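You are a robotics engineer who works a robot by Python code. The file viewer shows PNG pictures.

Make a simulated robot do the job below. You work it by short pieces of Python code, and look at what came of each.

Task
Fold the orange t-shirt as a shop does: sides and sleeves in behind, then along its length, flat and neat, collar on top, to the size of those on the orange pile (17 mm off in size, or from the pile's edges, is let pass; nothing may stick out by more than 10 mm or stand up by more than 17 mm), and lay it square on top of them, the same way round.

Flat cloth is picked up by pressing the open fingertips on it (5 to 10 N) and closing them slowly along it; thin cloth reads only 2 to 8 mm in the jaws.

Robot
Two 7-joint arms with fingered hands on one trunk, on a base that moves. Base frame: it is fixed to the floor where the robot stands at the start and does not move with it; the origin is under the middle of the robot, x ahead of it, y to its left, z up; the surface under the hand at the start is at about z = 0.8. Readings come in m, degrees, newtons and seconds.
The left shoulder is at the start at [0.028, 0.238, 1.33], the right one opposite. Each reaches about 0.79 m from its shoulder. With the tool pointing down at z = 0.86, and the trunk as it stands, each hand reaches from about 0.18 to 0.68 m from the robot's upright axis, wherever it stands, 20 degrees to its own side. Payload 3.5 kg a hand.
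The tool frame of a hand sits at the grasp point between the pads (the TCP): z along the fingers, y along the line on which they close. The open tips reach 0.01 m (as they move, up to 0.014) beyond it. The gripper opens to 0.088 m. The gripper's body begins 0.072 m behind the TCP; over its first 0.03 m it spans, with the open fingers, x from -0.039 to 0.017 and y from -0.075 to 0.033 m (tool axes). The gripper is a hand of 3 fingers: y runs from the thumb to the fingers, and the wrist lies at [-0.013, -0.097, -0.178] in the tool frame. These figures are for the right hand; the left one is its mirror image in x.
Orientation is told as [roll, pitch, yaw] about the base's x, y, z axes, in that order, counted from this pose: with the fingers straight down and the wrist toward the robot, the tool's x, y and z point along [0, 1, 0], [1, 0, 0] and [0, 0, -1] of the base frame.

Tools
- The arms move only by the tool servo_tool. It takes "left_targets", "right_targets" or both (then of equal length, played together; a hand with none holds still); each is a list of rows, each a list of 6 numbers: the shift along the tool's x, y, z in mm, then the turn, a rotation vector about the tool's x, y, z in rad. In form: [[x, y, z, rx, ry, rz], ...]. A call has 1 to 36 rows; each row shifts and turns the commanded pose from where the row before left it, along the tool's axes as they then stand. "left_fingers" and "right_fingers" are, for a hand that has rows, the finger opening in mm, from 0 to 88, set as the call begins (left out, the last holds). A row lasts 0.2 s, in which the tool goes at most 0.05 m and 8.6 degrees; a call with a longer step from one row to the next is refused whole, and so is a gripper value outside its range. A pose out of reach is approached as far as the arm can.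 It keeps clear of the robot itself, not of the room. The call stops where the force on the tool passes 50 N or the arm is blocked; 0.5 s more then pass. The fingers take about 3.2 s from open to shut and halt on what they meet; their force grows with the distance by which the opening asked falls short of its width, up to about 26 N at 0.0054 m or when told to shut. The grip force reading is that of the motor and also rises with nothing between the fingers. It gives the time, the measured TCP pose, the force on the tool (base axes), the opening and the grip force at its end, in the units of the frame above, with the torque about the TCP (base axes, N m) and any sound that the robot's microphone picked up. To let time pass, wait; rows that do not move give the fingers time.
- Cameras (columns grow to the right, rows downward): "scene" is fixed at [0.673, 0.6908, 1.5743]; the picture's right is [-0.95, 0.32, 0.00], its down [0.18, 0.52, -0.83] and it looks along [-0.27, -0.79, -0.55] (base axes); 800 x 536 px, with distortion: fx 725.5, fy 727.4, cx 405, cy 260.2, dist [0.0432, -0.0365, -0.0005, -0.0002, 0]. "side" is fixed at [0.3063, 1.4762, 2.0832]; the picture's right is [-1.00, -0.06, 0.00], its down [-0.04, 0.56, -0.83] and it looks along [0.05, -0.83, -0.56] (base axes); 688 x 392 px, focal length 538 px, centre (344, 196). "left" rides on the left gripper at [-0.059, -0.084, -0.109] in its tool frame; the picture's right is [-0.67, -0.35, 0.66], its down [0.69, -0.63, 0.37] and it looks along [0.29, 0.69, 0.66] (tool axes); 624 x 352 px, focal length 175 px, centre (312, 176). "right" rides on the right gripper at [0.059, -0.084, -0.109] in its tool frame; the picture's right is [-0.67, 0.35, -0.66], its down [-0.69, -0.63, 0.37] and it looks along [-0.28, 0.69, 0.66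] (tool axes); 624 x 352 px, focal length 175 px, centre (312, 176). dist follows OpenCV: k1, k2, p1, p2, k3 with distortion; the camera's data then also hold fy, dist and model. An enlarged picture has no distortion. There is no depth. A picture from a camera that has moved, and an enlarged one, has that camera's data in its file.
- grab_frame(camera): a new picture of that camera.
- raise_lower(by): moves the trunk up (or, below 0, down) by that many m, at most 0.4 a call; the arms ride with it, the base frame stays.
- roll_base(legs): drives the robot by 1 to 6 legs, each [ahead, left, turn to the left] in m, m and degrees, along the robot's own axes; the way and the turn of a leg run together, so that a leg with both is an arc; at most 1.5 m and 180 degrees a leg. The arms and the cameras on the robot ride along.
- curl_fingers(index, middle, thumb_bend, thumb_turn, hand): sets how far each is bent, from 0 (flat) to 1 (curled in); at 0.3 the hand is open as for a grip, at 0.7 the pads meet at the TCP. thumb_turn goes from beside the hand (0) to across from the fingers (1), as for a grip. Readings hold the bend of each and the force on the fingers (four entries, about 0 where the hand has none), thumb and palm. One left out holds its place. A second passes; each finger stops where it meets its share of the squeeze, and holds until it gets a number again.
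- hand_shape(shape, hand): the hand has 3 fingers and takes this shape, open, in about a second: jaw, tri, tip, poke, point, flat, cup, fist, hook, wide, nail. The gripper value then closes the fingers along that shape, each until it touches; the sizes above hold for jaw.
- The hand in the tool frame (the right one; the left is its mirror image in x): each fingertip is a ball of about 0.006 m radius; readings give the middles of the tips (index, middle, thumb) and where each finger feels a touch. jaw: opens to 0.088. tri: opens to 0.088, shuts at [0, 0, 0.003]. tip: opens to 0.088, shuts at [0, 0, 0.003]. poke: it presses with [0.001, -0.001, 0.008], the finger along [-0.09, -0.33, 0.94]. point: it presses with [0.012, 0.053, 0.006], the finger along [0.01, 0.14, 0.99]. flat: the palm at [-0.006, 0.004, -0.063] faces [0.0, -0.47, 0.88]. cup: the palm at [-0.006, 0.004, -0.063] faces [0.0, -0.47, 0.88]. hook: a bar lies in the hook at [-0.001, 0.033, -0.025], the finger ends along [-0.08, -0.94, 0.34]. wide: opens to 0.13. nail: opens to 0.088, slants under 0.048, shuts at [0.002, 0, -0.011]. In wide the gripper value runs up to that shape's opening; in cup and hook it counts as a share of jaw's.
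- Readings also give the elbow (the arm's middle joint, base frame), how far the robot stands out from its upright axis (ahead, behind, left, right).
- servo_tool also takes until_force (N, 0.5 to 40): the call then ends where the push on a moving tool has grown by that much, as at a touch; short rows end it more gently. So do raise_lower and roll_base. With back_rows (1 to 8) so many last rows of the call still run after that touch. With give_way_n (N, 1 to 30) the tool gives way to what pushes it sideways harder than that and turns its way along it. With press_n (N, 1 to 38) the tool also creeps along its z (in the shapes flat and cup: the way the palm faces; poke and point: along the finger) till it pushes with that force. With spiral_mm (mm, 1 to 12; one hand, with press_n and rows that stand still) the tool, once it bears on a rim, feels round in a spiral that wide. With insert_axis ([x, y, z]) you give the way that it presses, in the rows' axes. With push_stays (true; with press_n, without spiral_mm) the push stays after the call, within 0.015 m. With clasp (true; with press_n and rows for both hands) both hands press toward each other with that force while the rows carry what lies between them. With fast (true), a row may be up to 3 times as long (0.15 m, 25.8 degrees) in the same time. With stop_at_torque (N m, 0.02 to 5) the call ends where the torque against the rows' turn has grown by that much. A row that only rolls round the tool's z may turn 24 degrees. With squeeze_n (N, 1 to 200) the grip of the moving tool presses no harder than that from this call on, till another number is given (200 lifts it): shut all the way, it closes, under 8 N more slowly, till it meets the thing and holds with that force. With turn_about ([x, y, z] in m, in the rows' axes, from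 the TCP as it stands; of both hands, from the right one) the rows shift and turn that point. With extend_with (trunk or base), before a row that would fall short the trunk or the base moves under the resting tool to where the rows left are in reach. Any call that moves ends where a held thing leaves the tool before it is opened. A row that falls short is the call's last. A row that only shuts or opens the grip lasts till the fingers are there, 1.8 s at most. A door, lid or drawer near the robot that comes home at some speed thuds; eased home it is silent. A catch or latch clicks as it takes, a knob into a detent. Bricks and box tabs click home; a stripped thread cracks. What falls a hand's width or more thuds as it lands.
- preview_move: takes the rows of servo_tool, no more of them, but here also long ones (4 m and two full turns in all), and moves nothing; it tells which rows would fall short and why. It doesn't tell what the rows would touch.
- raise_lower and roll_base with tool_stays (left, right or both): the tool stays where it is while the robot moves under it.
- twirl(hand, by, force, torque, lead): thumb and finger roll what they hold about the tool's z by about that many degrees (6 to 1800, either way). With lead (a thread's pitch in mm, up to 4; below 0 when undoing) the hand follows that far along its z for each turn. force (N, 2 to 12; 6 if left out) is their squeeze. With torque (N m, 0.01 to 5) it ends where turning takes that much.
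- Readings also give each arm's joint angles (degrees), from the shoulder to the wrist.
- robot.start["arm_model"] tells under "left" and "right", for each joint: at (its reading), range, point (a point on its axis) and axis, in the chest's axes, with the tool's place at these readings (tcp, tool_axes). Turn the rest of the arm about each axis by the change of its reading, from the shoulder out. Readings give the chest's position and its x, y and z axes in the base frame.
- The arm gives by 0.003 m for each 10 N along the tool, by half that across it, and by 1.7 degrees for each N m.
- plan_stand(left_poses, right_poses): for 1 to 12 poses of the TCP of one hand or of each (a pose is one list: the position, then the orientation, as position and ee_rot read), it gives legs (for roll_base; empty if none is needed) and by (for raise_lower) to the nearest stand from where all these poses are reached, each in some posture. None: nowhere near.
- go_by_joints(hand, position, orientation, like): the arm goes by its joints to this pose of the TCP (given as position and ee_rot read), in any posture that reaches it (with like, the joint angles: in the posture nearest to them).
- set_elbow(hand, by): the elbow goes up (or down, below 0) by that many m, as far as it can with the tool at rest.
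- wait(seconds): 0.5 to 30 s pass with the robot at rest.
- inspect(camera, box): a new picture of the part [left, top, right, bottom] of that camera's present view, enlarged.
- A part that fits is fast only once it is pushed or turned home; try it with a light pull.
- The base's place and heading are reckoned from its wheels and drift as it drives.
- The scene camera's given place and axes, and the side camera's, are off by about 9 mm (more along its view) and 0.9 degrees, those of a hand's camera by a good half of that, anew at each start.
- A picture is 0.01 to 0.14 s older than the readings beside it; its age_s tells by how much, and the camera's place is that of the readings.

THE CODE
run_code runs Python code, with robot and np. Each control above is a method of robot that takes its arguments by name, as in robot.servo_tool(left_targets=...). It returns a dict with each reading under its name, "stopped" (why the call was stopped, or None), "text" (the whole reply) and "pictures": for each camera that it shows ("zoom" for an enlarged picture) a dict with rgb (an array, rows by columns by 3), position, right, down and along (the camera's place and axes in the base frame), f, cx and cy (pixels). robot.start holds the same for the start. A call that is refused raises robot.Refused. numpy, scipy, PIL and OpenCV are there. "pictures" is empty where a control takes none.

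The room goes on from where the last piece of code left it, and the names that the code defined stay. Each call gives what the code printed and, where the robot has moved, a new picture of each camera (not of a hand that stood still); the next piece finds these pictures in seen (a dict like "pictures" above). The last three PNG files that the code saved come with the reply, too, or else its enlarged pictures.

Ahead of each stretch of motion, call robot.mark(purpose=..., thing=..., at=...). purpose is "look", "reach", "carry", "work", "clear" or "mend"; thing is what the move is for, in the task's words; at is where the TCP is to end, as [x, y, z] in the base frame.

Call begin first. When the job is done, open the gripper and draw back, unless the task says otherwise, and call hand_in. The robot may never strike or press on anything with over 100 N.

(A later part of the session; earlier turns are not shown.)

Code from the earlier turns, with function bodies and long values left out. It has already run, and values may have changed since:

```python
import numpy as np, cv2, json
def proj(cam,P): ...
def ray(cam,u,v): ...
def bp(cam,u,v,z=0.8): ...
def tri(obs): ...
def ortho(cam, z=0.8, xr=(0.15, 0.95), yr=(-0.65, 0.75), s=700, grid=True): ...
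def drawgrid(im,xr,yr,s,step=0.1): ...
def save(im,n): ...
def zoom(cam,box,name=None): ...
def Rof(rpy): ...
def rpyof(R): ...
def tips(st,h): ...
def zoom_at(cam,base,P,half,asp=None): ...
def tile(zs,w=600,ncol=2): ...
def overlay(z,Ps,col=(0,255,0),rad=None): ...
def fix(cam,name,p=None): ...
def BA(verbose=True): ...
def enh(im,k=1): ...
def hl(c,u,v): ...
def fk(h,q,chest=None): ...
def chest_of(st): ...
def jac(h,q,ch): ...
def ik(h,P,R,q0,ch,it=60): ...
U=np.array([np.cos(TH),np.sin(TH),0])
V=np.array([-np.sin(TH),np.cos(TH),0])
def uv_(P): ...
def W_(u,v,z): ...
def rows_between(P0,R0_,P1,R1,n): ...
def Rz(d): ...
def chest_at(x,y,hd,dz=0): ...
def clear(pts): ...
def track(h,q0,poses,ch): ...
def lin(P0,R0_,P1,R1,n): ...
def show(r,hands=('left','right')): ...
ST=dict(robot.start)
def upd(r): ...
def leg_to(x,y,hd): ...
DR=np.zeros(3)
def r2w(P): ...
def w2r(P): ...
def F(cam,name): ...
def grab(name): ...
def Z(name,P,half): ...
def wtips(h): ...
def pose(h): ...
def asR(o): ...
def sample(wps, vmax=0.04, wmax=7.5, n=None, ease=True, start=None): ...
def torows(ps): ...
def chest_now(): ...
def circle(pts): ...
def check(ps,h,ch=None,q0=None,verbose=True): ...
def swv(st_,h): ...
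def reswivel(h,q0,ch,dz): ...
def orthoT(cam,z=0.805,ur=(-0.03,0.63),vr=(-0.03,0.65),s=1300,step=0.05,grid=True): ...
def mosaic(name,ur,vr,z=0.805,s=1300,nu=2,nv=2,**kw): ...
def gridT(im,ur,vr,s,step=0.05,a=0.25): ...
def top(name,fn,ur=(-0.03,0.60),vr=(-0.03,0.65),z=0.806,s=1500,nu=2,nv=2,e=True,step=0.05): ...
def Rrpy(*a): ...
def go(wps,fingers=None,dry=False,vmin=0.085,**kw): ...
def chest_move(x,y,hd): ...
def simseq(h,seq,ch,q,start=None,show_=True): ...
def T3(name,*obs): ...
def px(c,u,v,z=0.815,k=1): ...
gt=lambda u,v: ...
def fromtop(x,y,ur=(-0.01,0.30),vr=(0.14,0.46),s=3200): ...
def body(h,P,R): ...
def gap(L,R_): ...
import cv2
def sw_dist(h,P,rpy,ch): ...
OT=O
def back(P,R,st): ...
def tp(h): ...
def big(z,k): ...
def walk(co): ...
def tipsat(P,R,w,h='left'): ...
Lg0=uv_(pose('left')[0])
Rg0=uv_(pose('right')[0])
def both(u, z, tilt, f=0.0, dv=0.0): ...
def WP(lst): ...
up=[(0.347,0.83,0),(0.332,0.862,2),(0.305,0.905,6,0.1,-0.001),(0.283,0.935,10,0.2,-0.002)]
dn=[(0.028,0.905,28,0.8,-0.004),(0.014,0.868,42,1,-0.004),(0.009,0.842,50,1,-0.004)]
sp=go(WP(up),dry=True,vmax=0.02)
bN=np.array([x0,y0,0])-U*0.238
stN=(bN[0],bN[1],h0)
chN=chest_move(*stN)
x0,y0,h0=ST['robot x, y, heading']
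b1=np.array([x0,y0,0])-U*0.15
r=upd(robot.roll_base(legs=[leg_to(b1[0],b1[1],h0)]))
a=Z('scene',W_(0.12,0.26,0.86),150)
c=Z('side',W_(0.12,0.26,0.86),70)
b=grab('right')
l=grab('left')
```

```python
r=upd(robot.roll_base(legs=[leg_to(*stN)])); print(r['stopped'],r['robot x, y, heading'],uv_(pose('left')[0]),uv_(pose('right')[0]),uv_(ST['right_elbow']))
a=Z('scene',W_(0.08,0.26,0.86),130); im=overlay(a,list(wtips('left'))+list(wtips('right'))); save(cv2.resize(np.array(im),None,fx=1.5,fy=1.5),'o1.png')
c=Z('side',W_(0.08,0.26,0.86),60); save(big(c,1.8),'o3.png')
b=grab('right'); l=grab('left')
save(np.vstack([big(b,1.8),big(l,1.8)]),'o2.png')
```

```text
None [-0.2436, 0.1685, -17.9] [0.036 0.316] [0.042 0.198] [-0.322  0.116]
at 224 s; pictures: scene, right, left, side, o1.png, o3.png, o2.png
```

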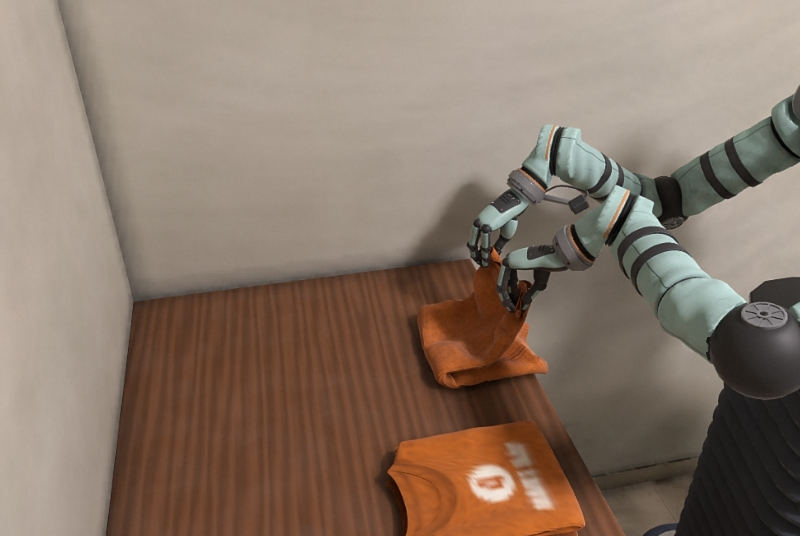

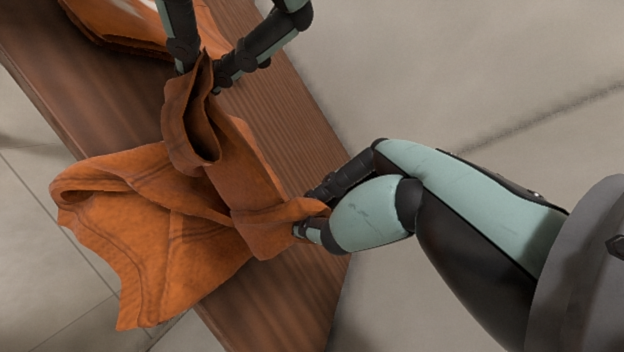

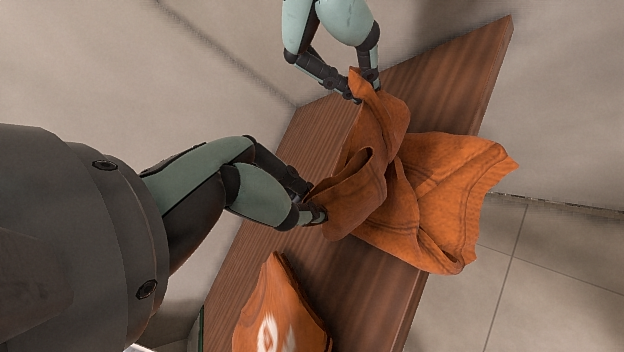

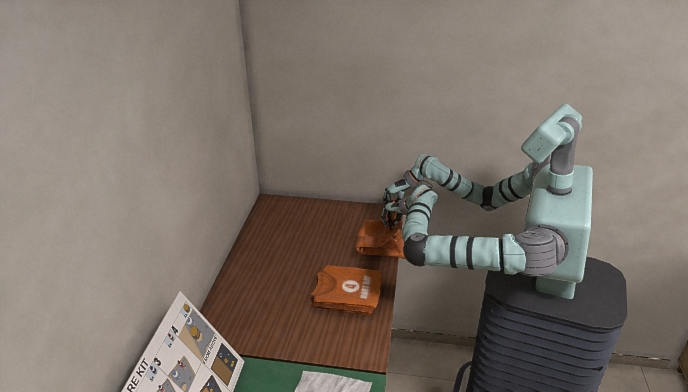

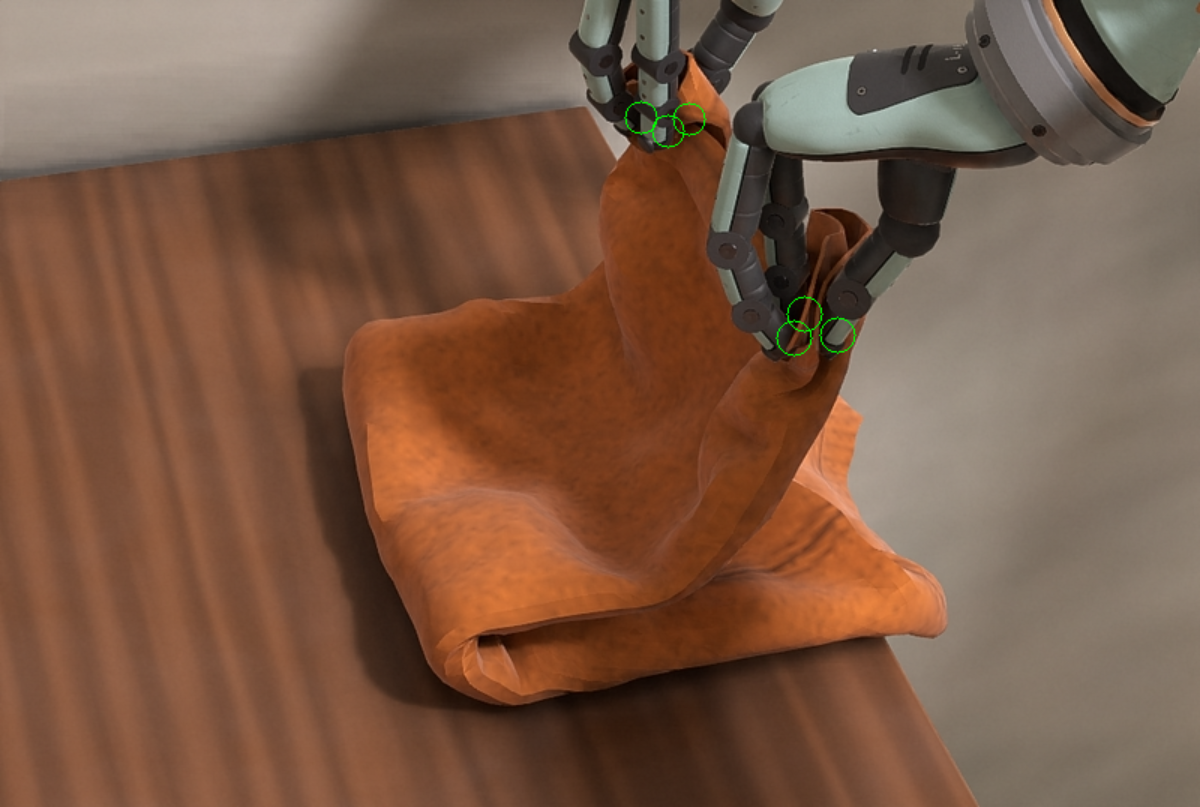

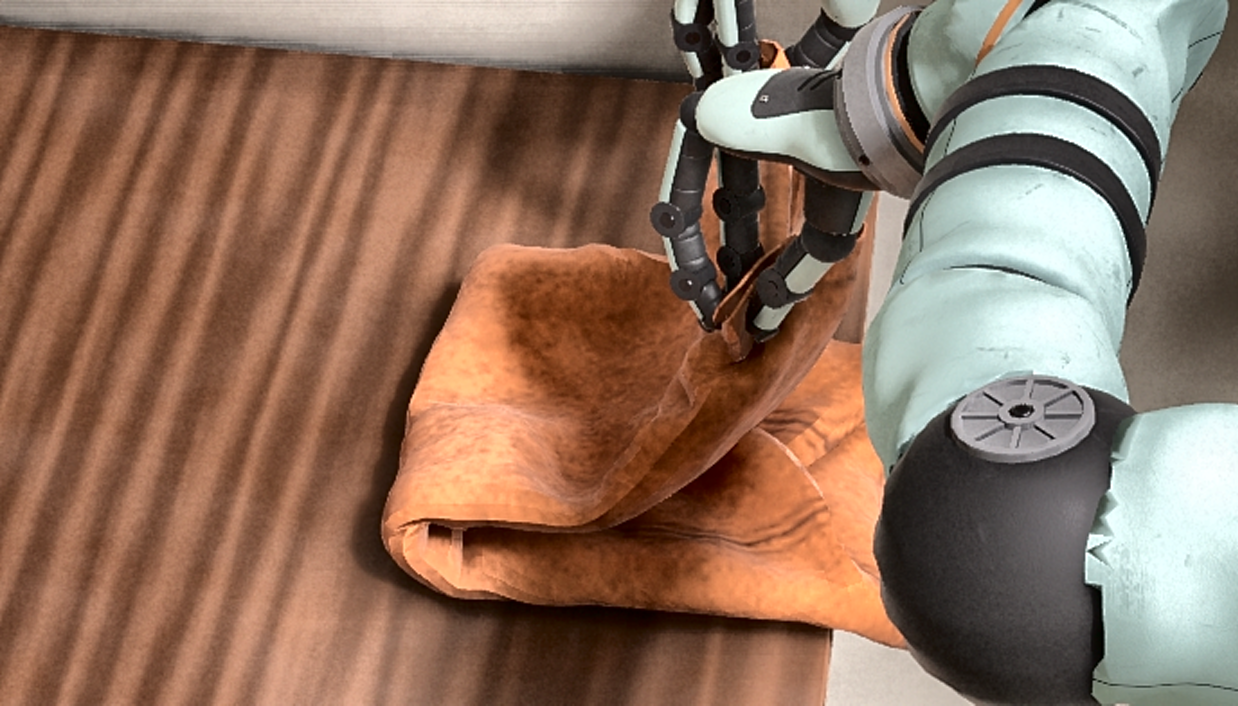

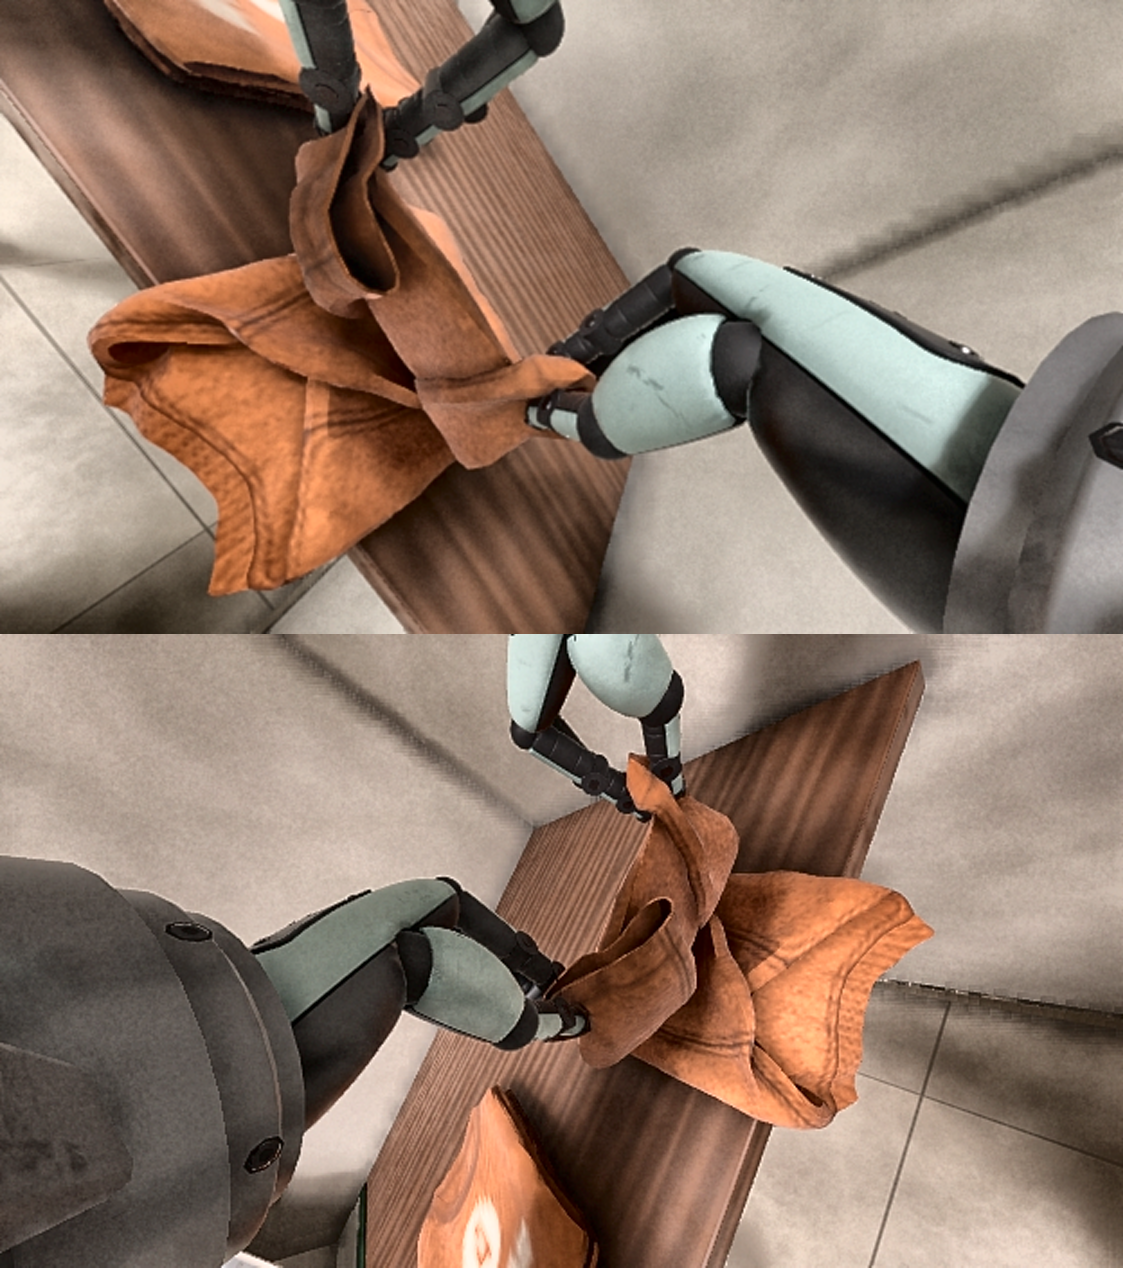

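```python
print(ST['clock'],ST['robot x, y, heading'],DR)
ims=[]
for nm,h,half in (('scene','left',28),('scene','right',28),('side','left',16),('side','right',16)):
    z_=Z(nm,pose(h)[0]+[0,0,0.015],half); im=np.array(overlay(z_,list(wtips(h)))); ims.append(cv2.resize(im,(720,460)))
save(np.vstack([np.hstack(ims[:2]),np.hstack(ims[2:])]),'o1.png')
ims=[top(n,None,ur=(-0.08,0.22),vr=(0.10,0.40),z=0.80,s=2000,step=0.02) for n in ('scene','left','right')]
save(np.hstack(ims),'o2.png')
```

```text
223.0 [-0.2436, 0.1685, -17.9] [0. 0. 0.]
at 224 s; pictures: o1.png, o2.png
```

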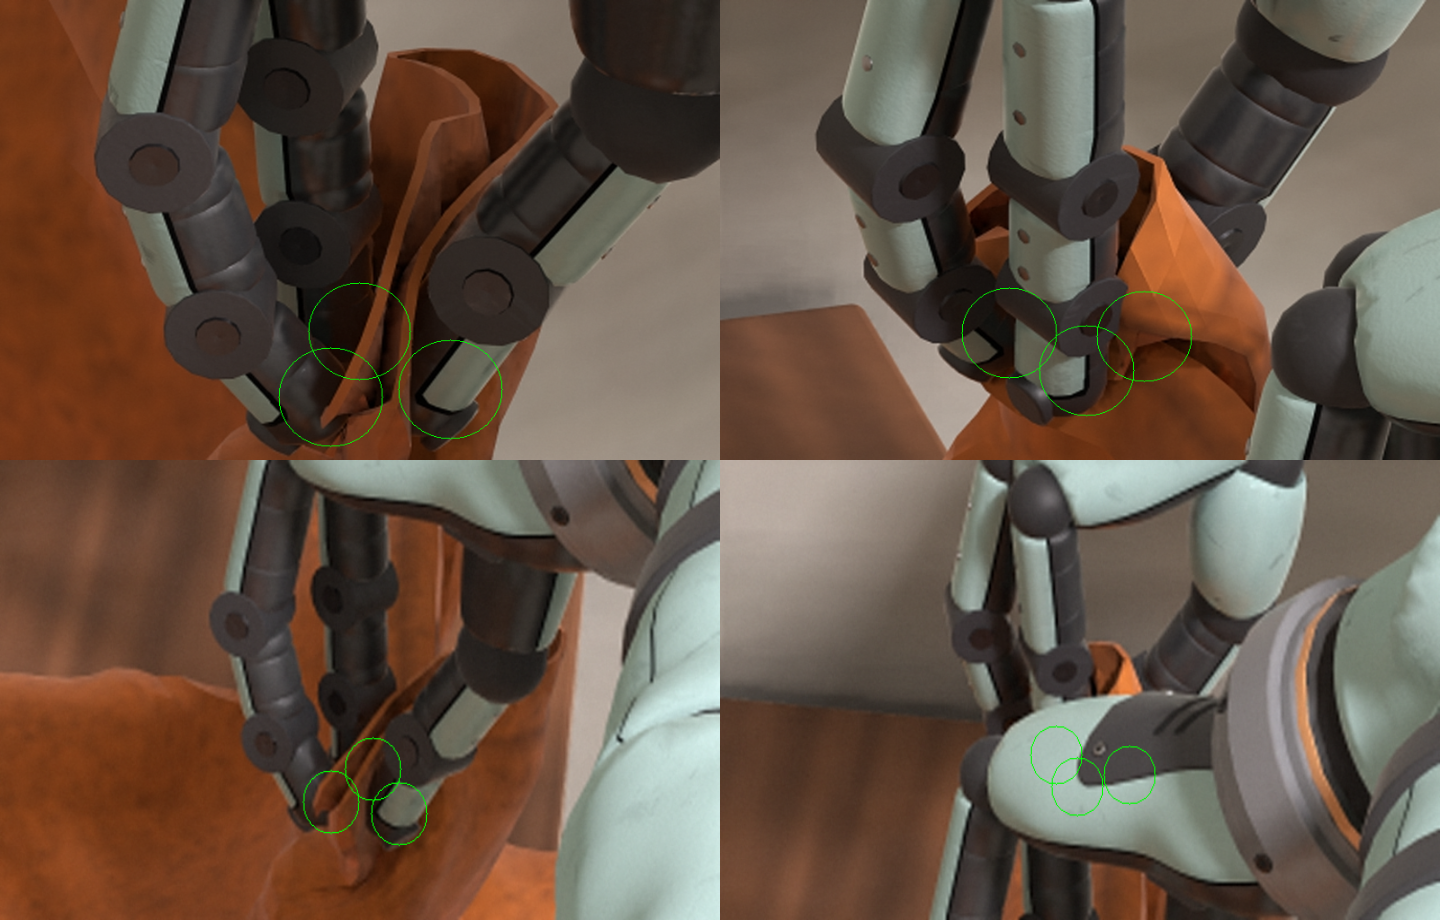

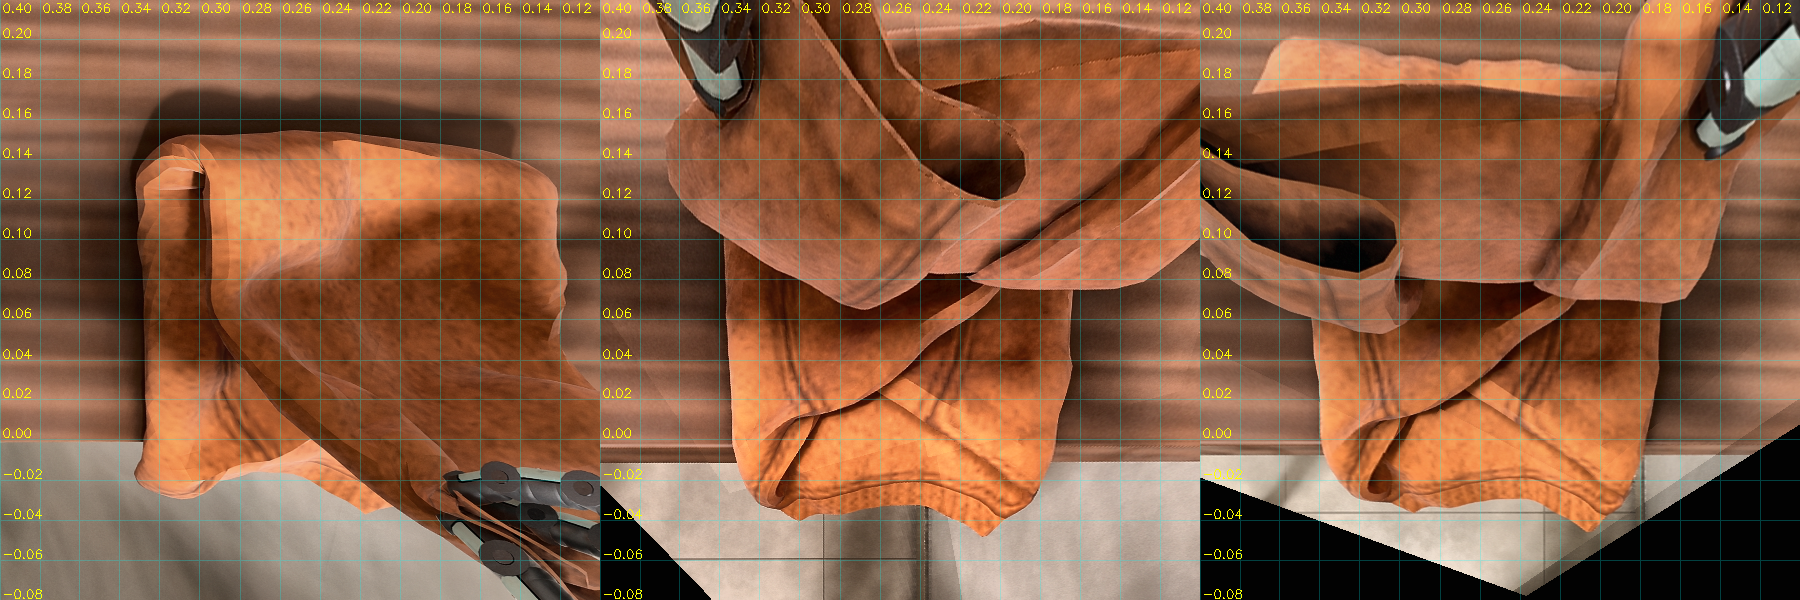

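```python
DR[:2]=(U*0.003+V*0.0015)[:2]
print(uv_(pose('left')[0]),uv_(pose('right')[0]))
robot.mark(purpose='work',thing='orange t-shirt (set the length fold)',at=list(W_(0.085,0.194,0.945)))
lst=[(0.07,0.955,12,0.5,-0.003),(0.092,0.952,14,0.6,-0.004)]
sp=go(WP(lst),dry=True,vmax=0.015); print(min(gap(a_,b_)[0] for a_,b_ in zip(sp['left'],sp['right'])))
assert robot.preview_move(left_targets=torows(sp['left']),right_targets=torows(sp['right']))['text'].startswith('every row')
r=go(WP(lst),vmax=0.015,quiet=True); print(r['stopped'])
a=Z('scene',W_(0.08,0.26,0.86),130); save(big(a,1.5),'o1.png')
c=Z('side',W_(0.08,0.26,0.86),60); save(big(c,1.8),'o3.png')
top('scene','o2.png',ur=(-0.08,0.24),vr=(0.10,0.40),z=0.82,s=2400,step=0.02);
```

```text
[0.039 0.317] [0.045 0.199]
left rows 7 maxerr 0.0002 end q [ 84.  23. -74.  81.  56. -80.  89.] elbow [0.179 0.293 1.13 ] min elbow v 0.654 worst-case v 0.354 swivel end -85
right rows 7 maxerr 0.0002 end q [ 44.  23.  -8.  92.  58. -86.  20.] elbow [-0.089 -0.215  0.967] min elbow v 0.116 worst-case v 0.002 swivel end 27
['every row is in reach', 'left fingertips at the last pose, as now bent (base frame): [[0.304, -0.068, 0.948], [0.314, -0.056, 0.949], [0.299, -0.055, 0.947]]', 'right fingertips at the last pose, as now bent (base frame): [[0.297, -0.174, 0.949], [0.301, -0.187, 0.948], [0.286, -0.183, 0.946]]']
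0.023
None
at 226 s; pictures: scene, right, left, side, o1.png, o3.png, o2.png
```

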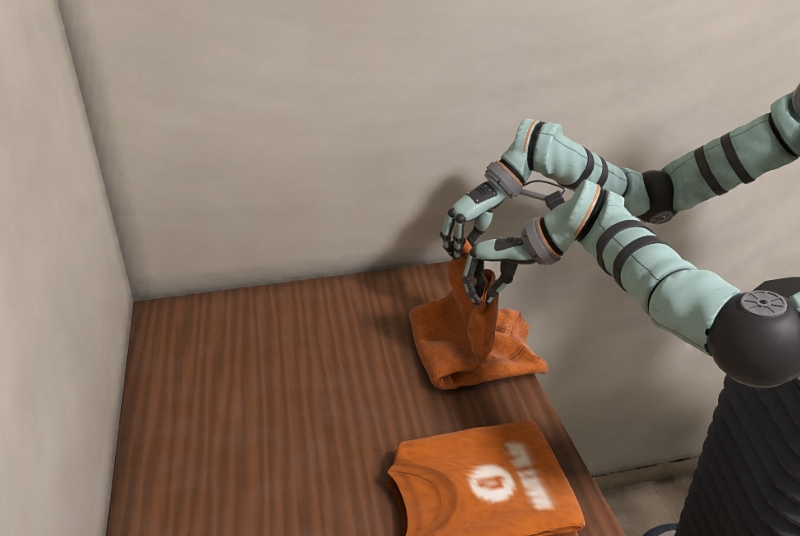

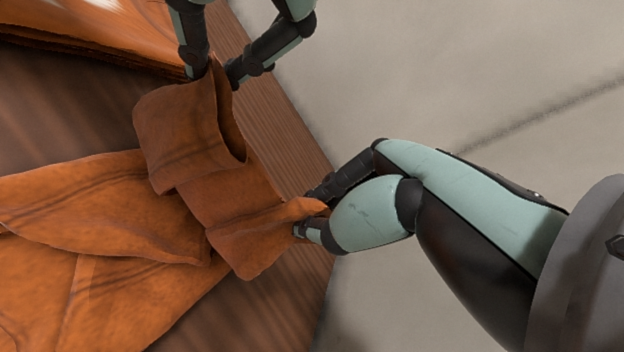

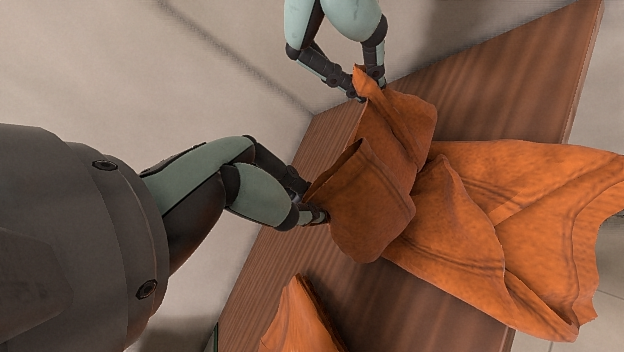

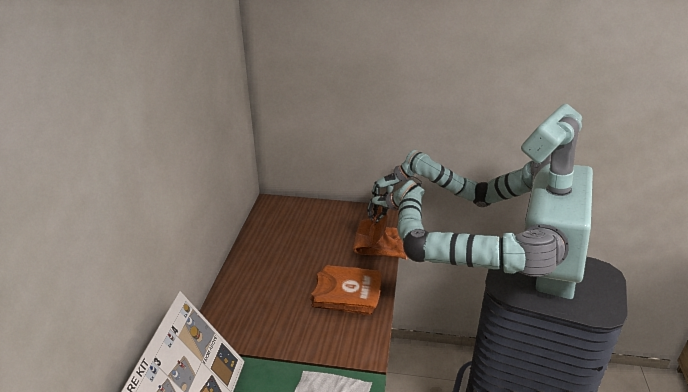

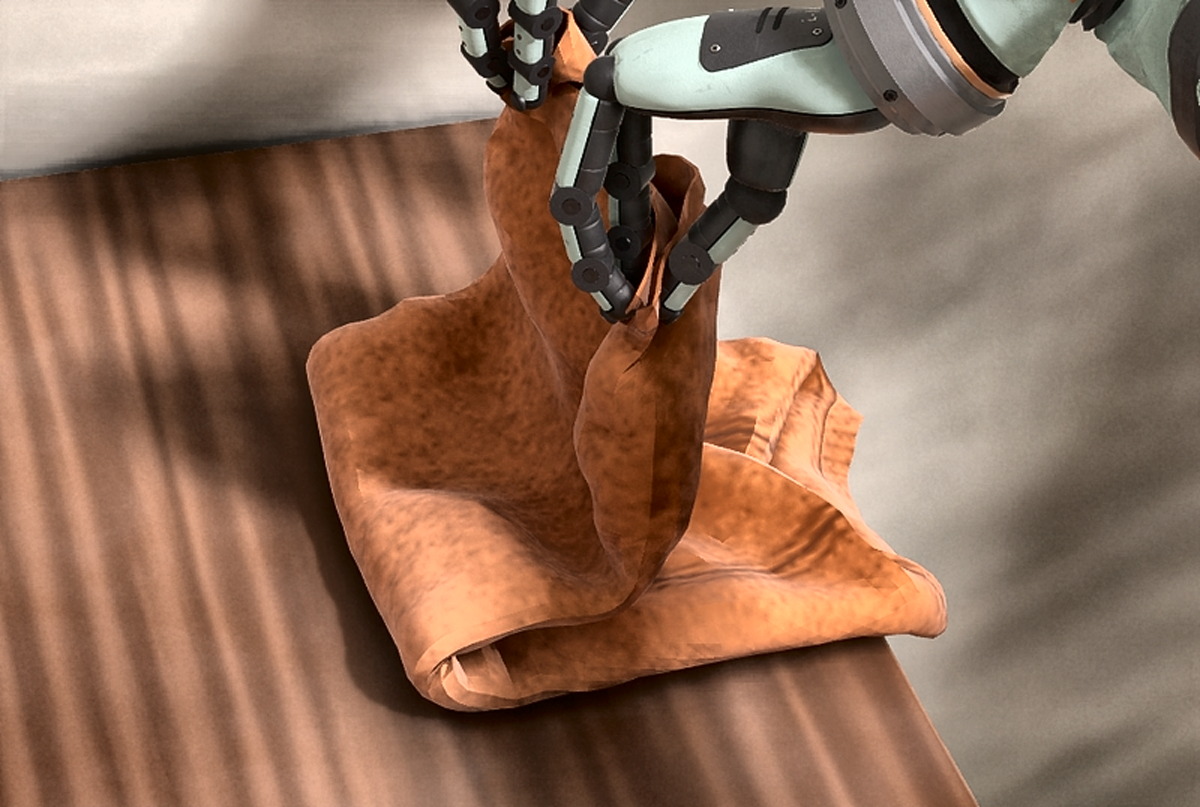

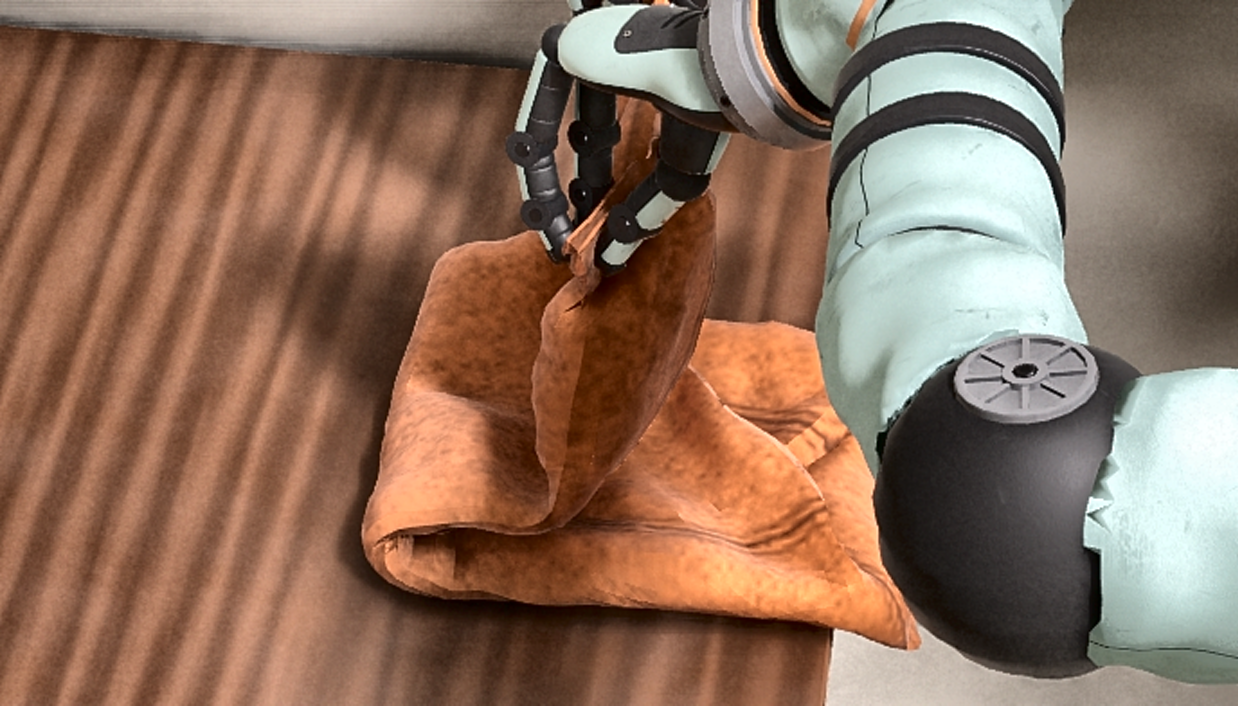

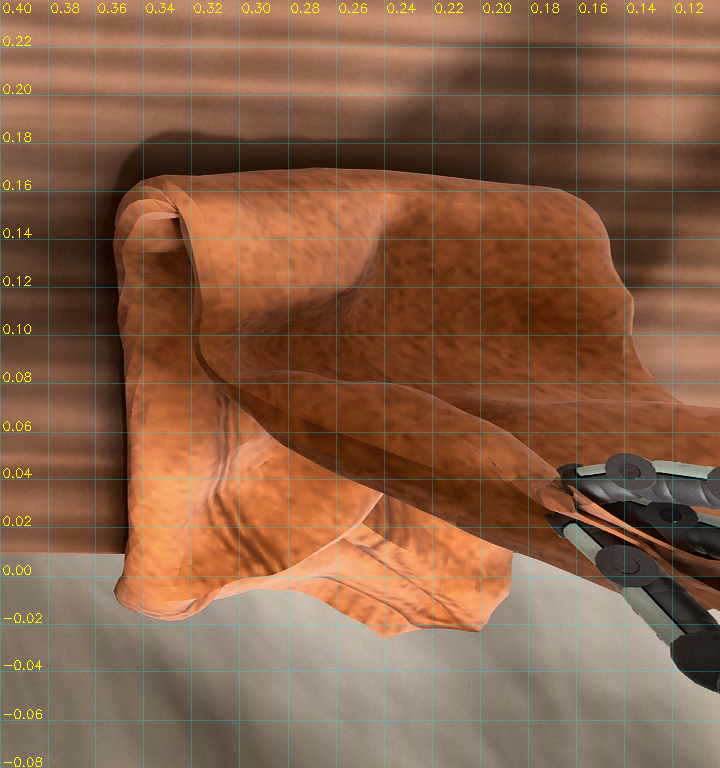

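```python
b=Z('right',(pose('left')[0]+pose('right')[0])/2,150); l=Z('left',(pose('left')[0]+pose('right')[0])/2,150)
save(np.vstack([big(b,1.8),big(l,1.8)]),'o2.png')
print(tp('left'),tp('right'))
```

```text
[[0.0913, 0.3061, 0.9487], [0.0993, 0.3206, 0.9501], [0.0847, 0.3193, 0.9471]] [[0.0927, 0.2001, 0.9492], [0.0982, 0.187, 0.9478], [0.0817, 0.1908, 0.9458]]
at 226 s; pictures: o2.png
```

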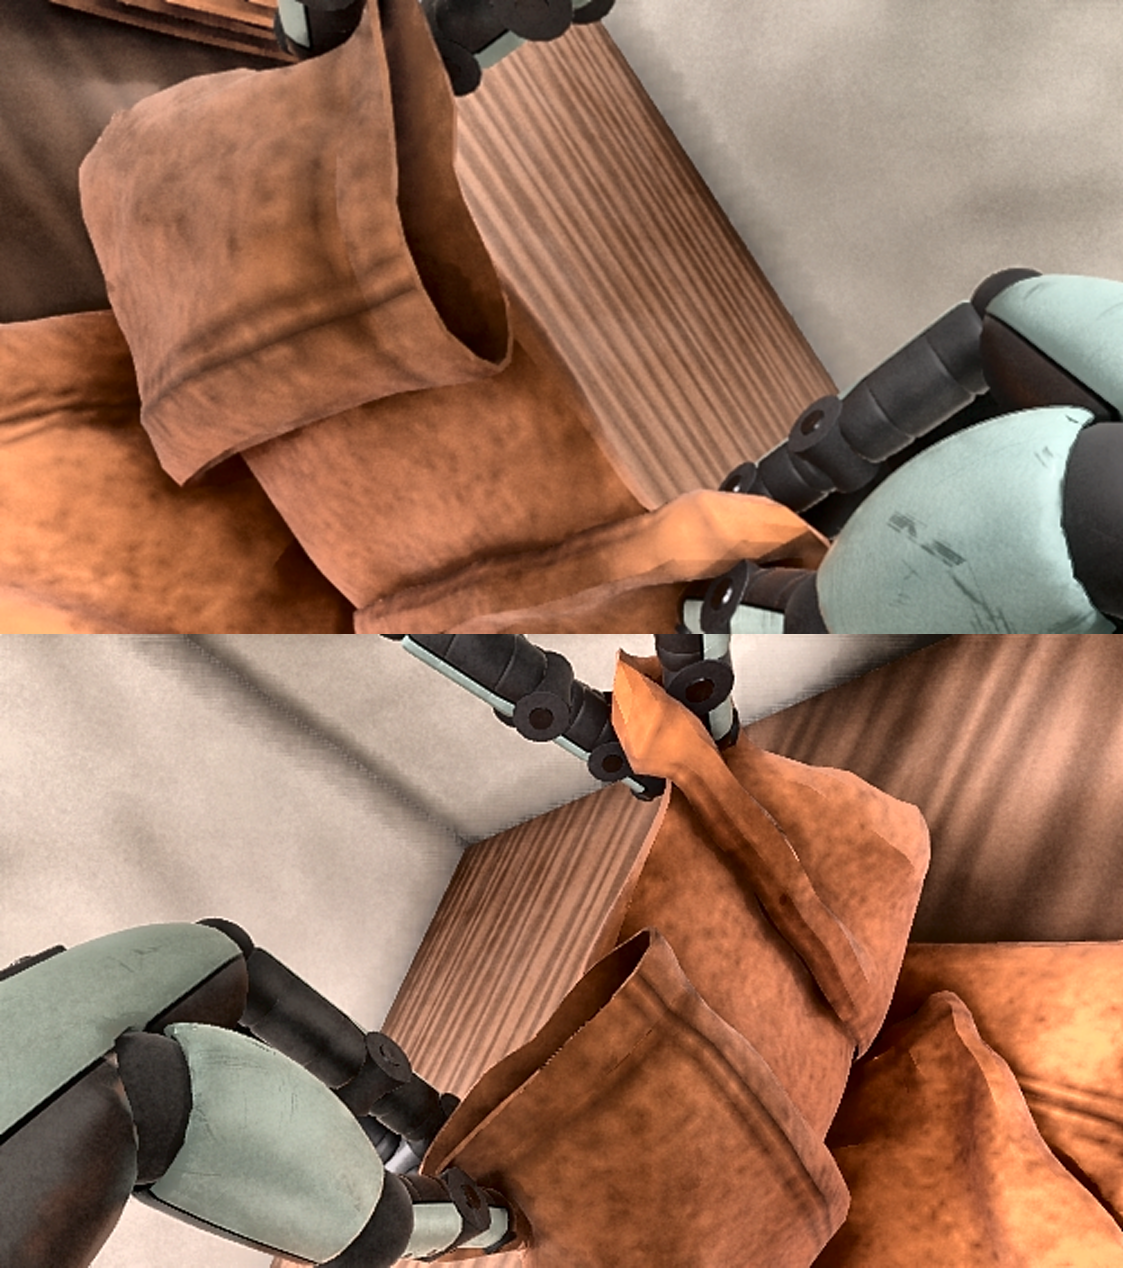

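```python
T3('L flap free corner',(b,500,372,1.8),(l,650,930-634,1.8))
T3('R flap tip',(b,828,542,1.8),(l,618,650-634,1.8))
T3('R flap at body edge',(b,655,510,1.8),(l,668,782-634,1.8))
mid=W_(0.092,0.235,0.945)
b2=Z('right',mid,60); l2=Z('left',mid,60); a2=Z('scene',mid,45); c2=Z('side',mid,25)
save(np.vstack([np.hstack([cv2.resize(enh(x['rgb']),(800,480)) for x in p_]) for p_ in ((b2,l2),(a2,c2))]),'o1.png')
```

```text
L flap free corner [0.07  0.248] z 0.9501 [0.001 0.001]
R flap tip [0.083 0.194] z 0.9775 [0.001 0.001]
R flap at body edge [0.076 0.214] z 0.9561 [0.001 0.001]
at 226 s; pictures: o1.png
```

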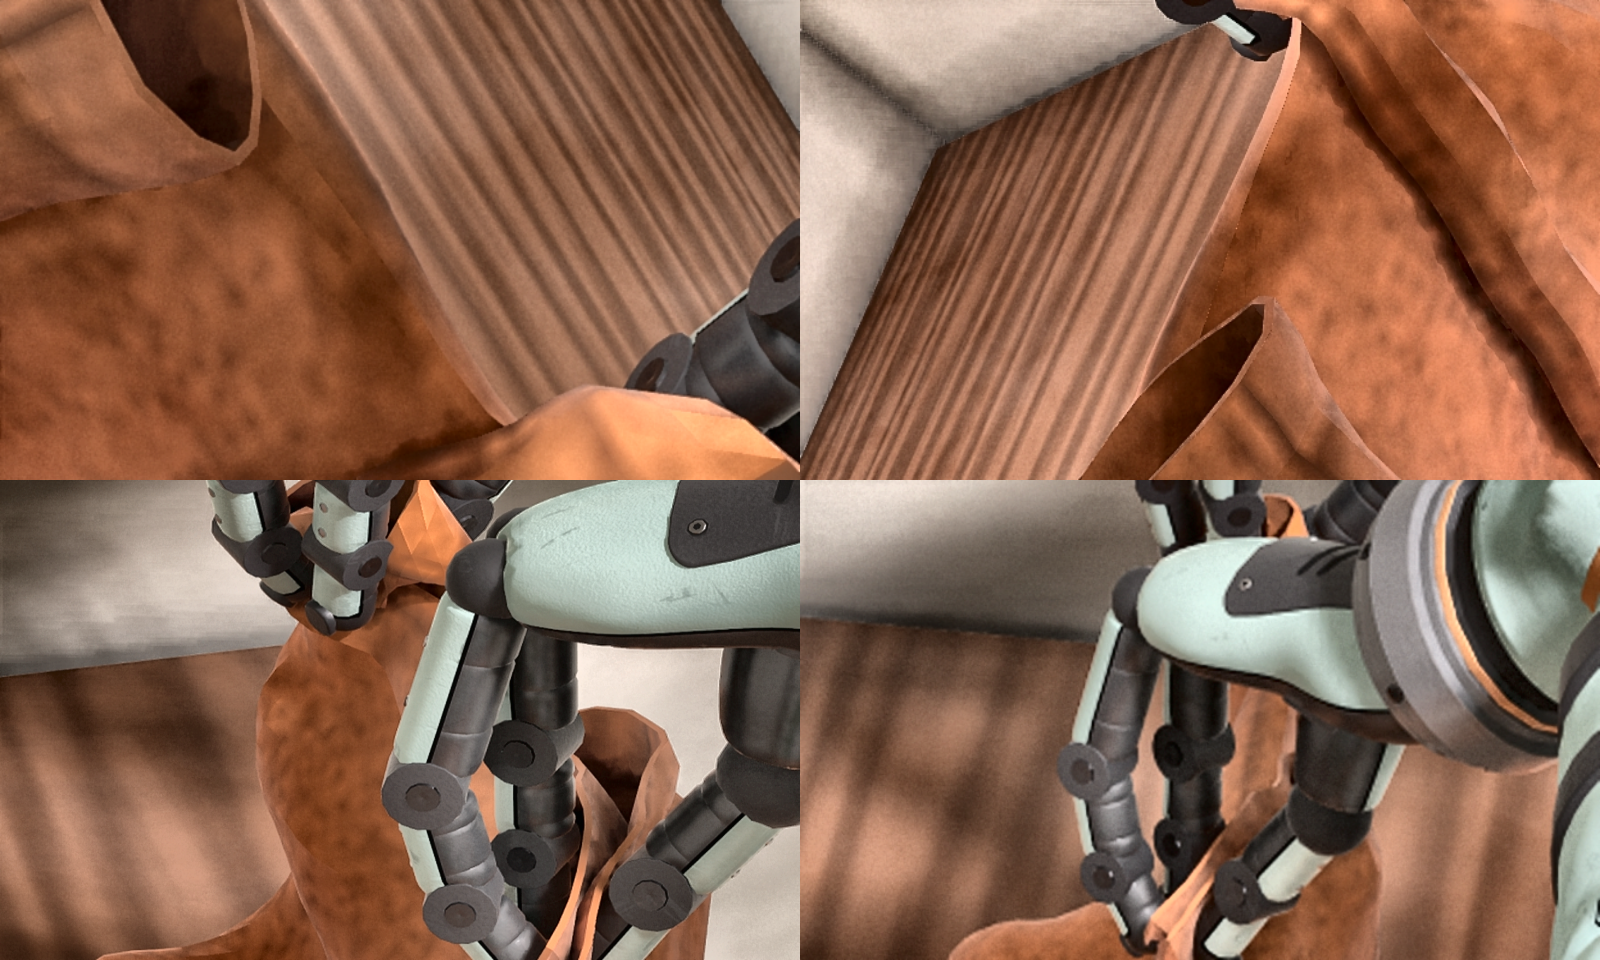

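```python
T3('L flap seam kink',(b,145,412,1.8),(l,847,1200-634,1.8))
T3('R flap seam kink',(b,357,620,1.8),(l,858,1050-634,1.8))
T3('L fold kink',(b,80,180,1.8),(a,640,590,1.5),(c,556,524,1.8))
T3('loop inside',(a,455,662,1.5),(c,395,545,1.8))
T3('L cuff tip',(l,950,995-634,1.8),(c,692,370,1.8))
for nm,cam,pxs,k_ in (('scene',a,((415,682),(470,712),(450,655),(640,590)),1.5),):
    for x,y in pxs:
        o_=cam['position']; p_=bp(cam,x/k_,y/k_,0.80); t_=(0.339-uv_(o_)[1])/(uv_(p_)[1]-uv_(o_)[1]); p2=o_+(p_-o_)*t_; print((x,y),uv_(p2),round(p2[2],3))
```

```text
L flap seam kink [0.054 0.281] z 0.8835 [0.004 0.004]
R flap seam kink [0.089 0.225] z 0.8385 [0. 0.]
L fold kink [0.094 0.352] z 0.8567 [0.004 0.004 0.002]
loop inside [0.153 0.337] z 0.8277 [0.001 0.001]
L cuff tip [0.066 0.206] z 0.8241 [0.01 0.01]
(415, 682) [0.167 0.339] 0.824
(470, 712) [0.148 0.339] 0.807
(450, 655) [0.155 0.339] 0.834
(640, 590) [0.092 0.339] 0.849
at 226 s; pictures: none, as the robot has not moved
```

```python
robot.mark(purpose='work',thing='orange t-shirt (lay the hem on the shoulders)',at=list(W_(-0.005,0.194,0.842)))
lst=[(0.066,0.936,20,0.7,-0.004),(0.036,0.908,30,0.8,-0.004),(0.011,0.872,40,0.9,-0.004),(-0.002,0.843,46,0.9,-0.004)]
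sp=go(WP(lst),dry=True,vmax=0.016); print(min(gap(a_,b_)[0] for a_,b_ in zip(sp['left'],sp['right'])))
assert robot.preview_move(left_targets=torows(sp['left']),right_targets=torows(sp['right']))['text'].startswith('every row')
r=go(WP(lst),vmax=0.016)
def looks(P,hs=110,hd_=55):
    global a,c,b,l
    a=Z('scene',P,hs); save(big(a,1.5),'o1.png')
    c=Z('side',P,hd_); save(big(c,1.8),'o3.png')
    b=grab('right'); l=grab('left')
    save(np.vstack([big(b,1.8),big(l,1.8)]),'o2.png')
looks(W_(0.06,0.26,0.83))
```

```text
left rows 12 maxerr 0.0000 end q [  67.   10.  -94.   85.   14. -106.  121.] elbow [0.128 0.273 1.018] min elbow v 0.629 worst-case v 0.354 swivel end -82
right rows 12 maxerr 0.0002 end q [  6.  24. -13. 105.  37. -18. -15.] elbow [-0.279 -0.188  0.889] min elbow v 0.120 worst-case v -0.013 swivel end 31
['every row is in reach', 'left fingertips at the last pose, as now bent (base frame): [[0.215, -0.061, 0.839], [0.223, -0.048, 0.844], [0.211, -0.048, 0.834]]', 'right fingertips at the last pose, as now bent (base frame): [[0.202, -0.167, 0.841], [0.206, -0.18, 0.843], [0.194, -0.176, 0.833]]']
0.022
t 229.3 stopped None base [-0.2434, 0.1685, -17.9] chest [-0.2382, 0.1688, 1.1712]
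left [0.2144, -0.0558, 0.8431] [27.6, -38.2, -44.7] F [-0.7, -2.5, 0.7] w 0.0 g 25.5 ff [0.0, 0.1, 0.0, 0.0, 0.0, 0.0] q [67.1, 10.4, -93.0, 86.1, 13.7, -107.0, 120.6] el [0.123, 0.274, 1.017] el_v 0.63
right [0.1987, -0.1719, 0.8423] [-14.7, -44.2, 16.1] F [0.4, -0.3, 0.4] w 0.0 g 26.2 ff [0.0, 0.0, 0.0, 0.1, 0.1, 0.0] q [6.1, 24.0, -13.0, 105.1, 37.2, -18.2, -15.4] el [-0.283, -0.189, 0.889] el_v 0.134
   left joints allow a turn about the tool's z of : [90.0, -50.0]
   right joints allow a turn about the tool's z of : [30.0, -130.0]
   stops so far : 1
at 229 s; pictures: scene, right, left, side, o1.png, o3.png, o2.png
```

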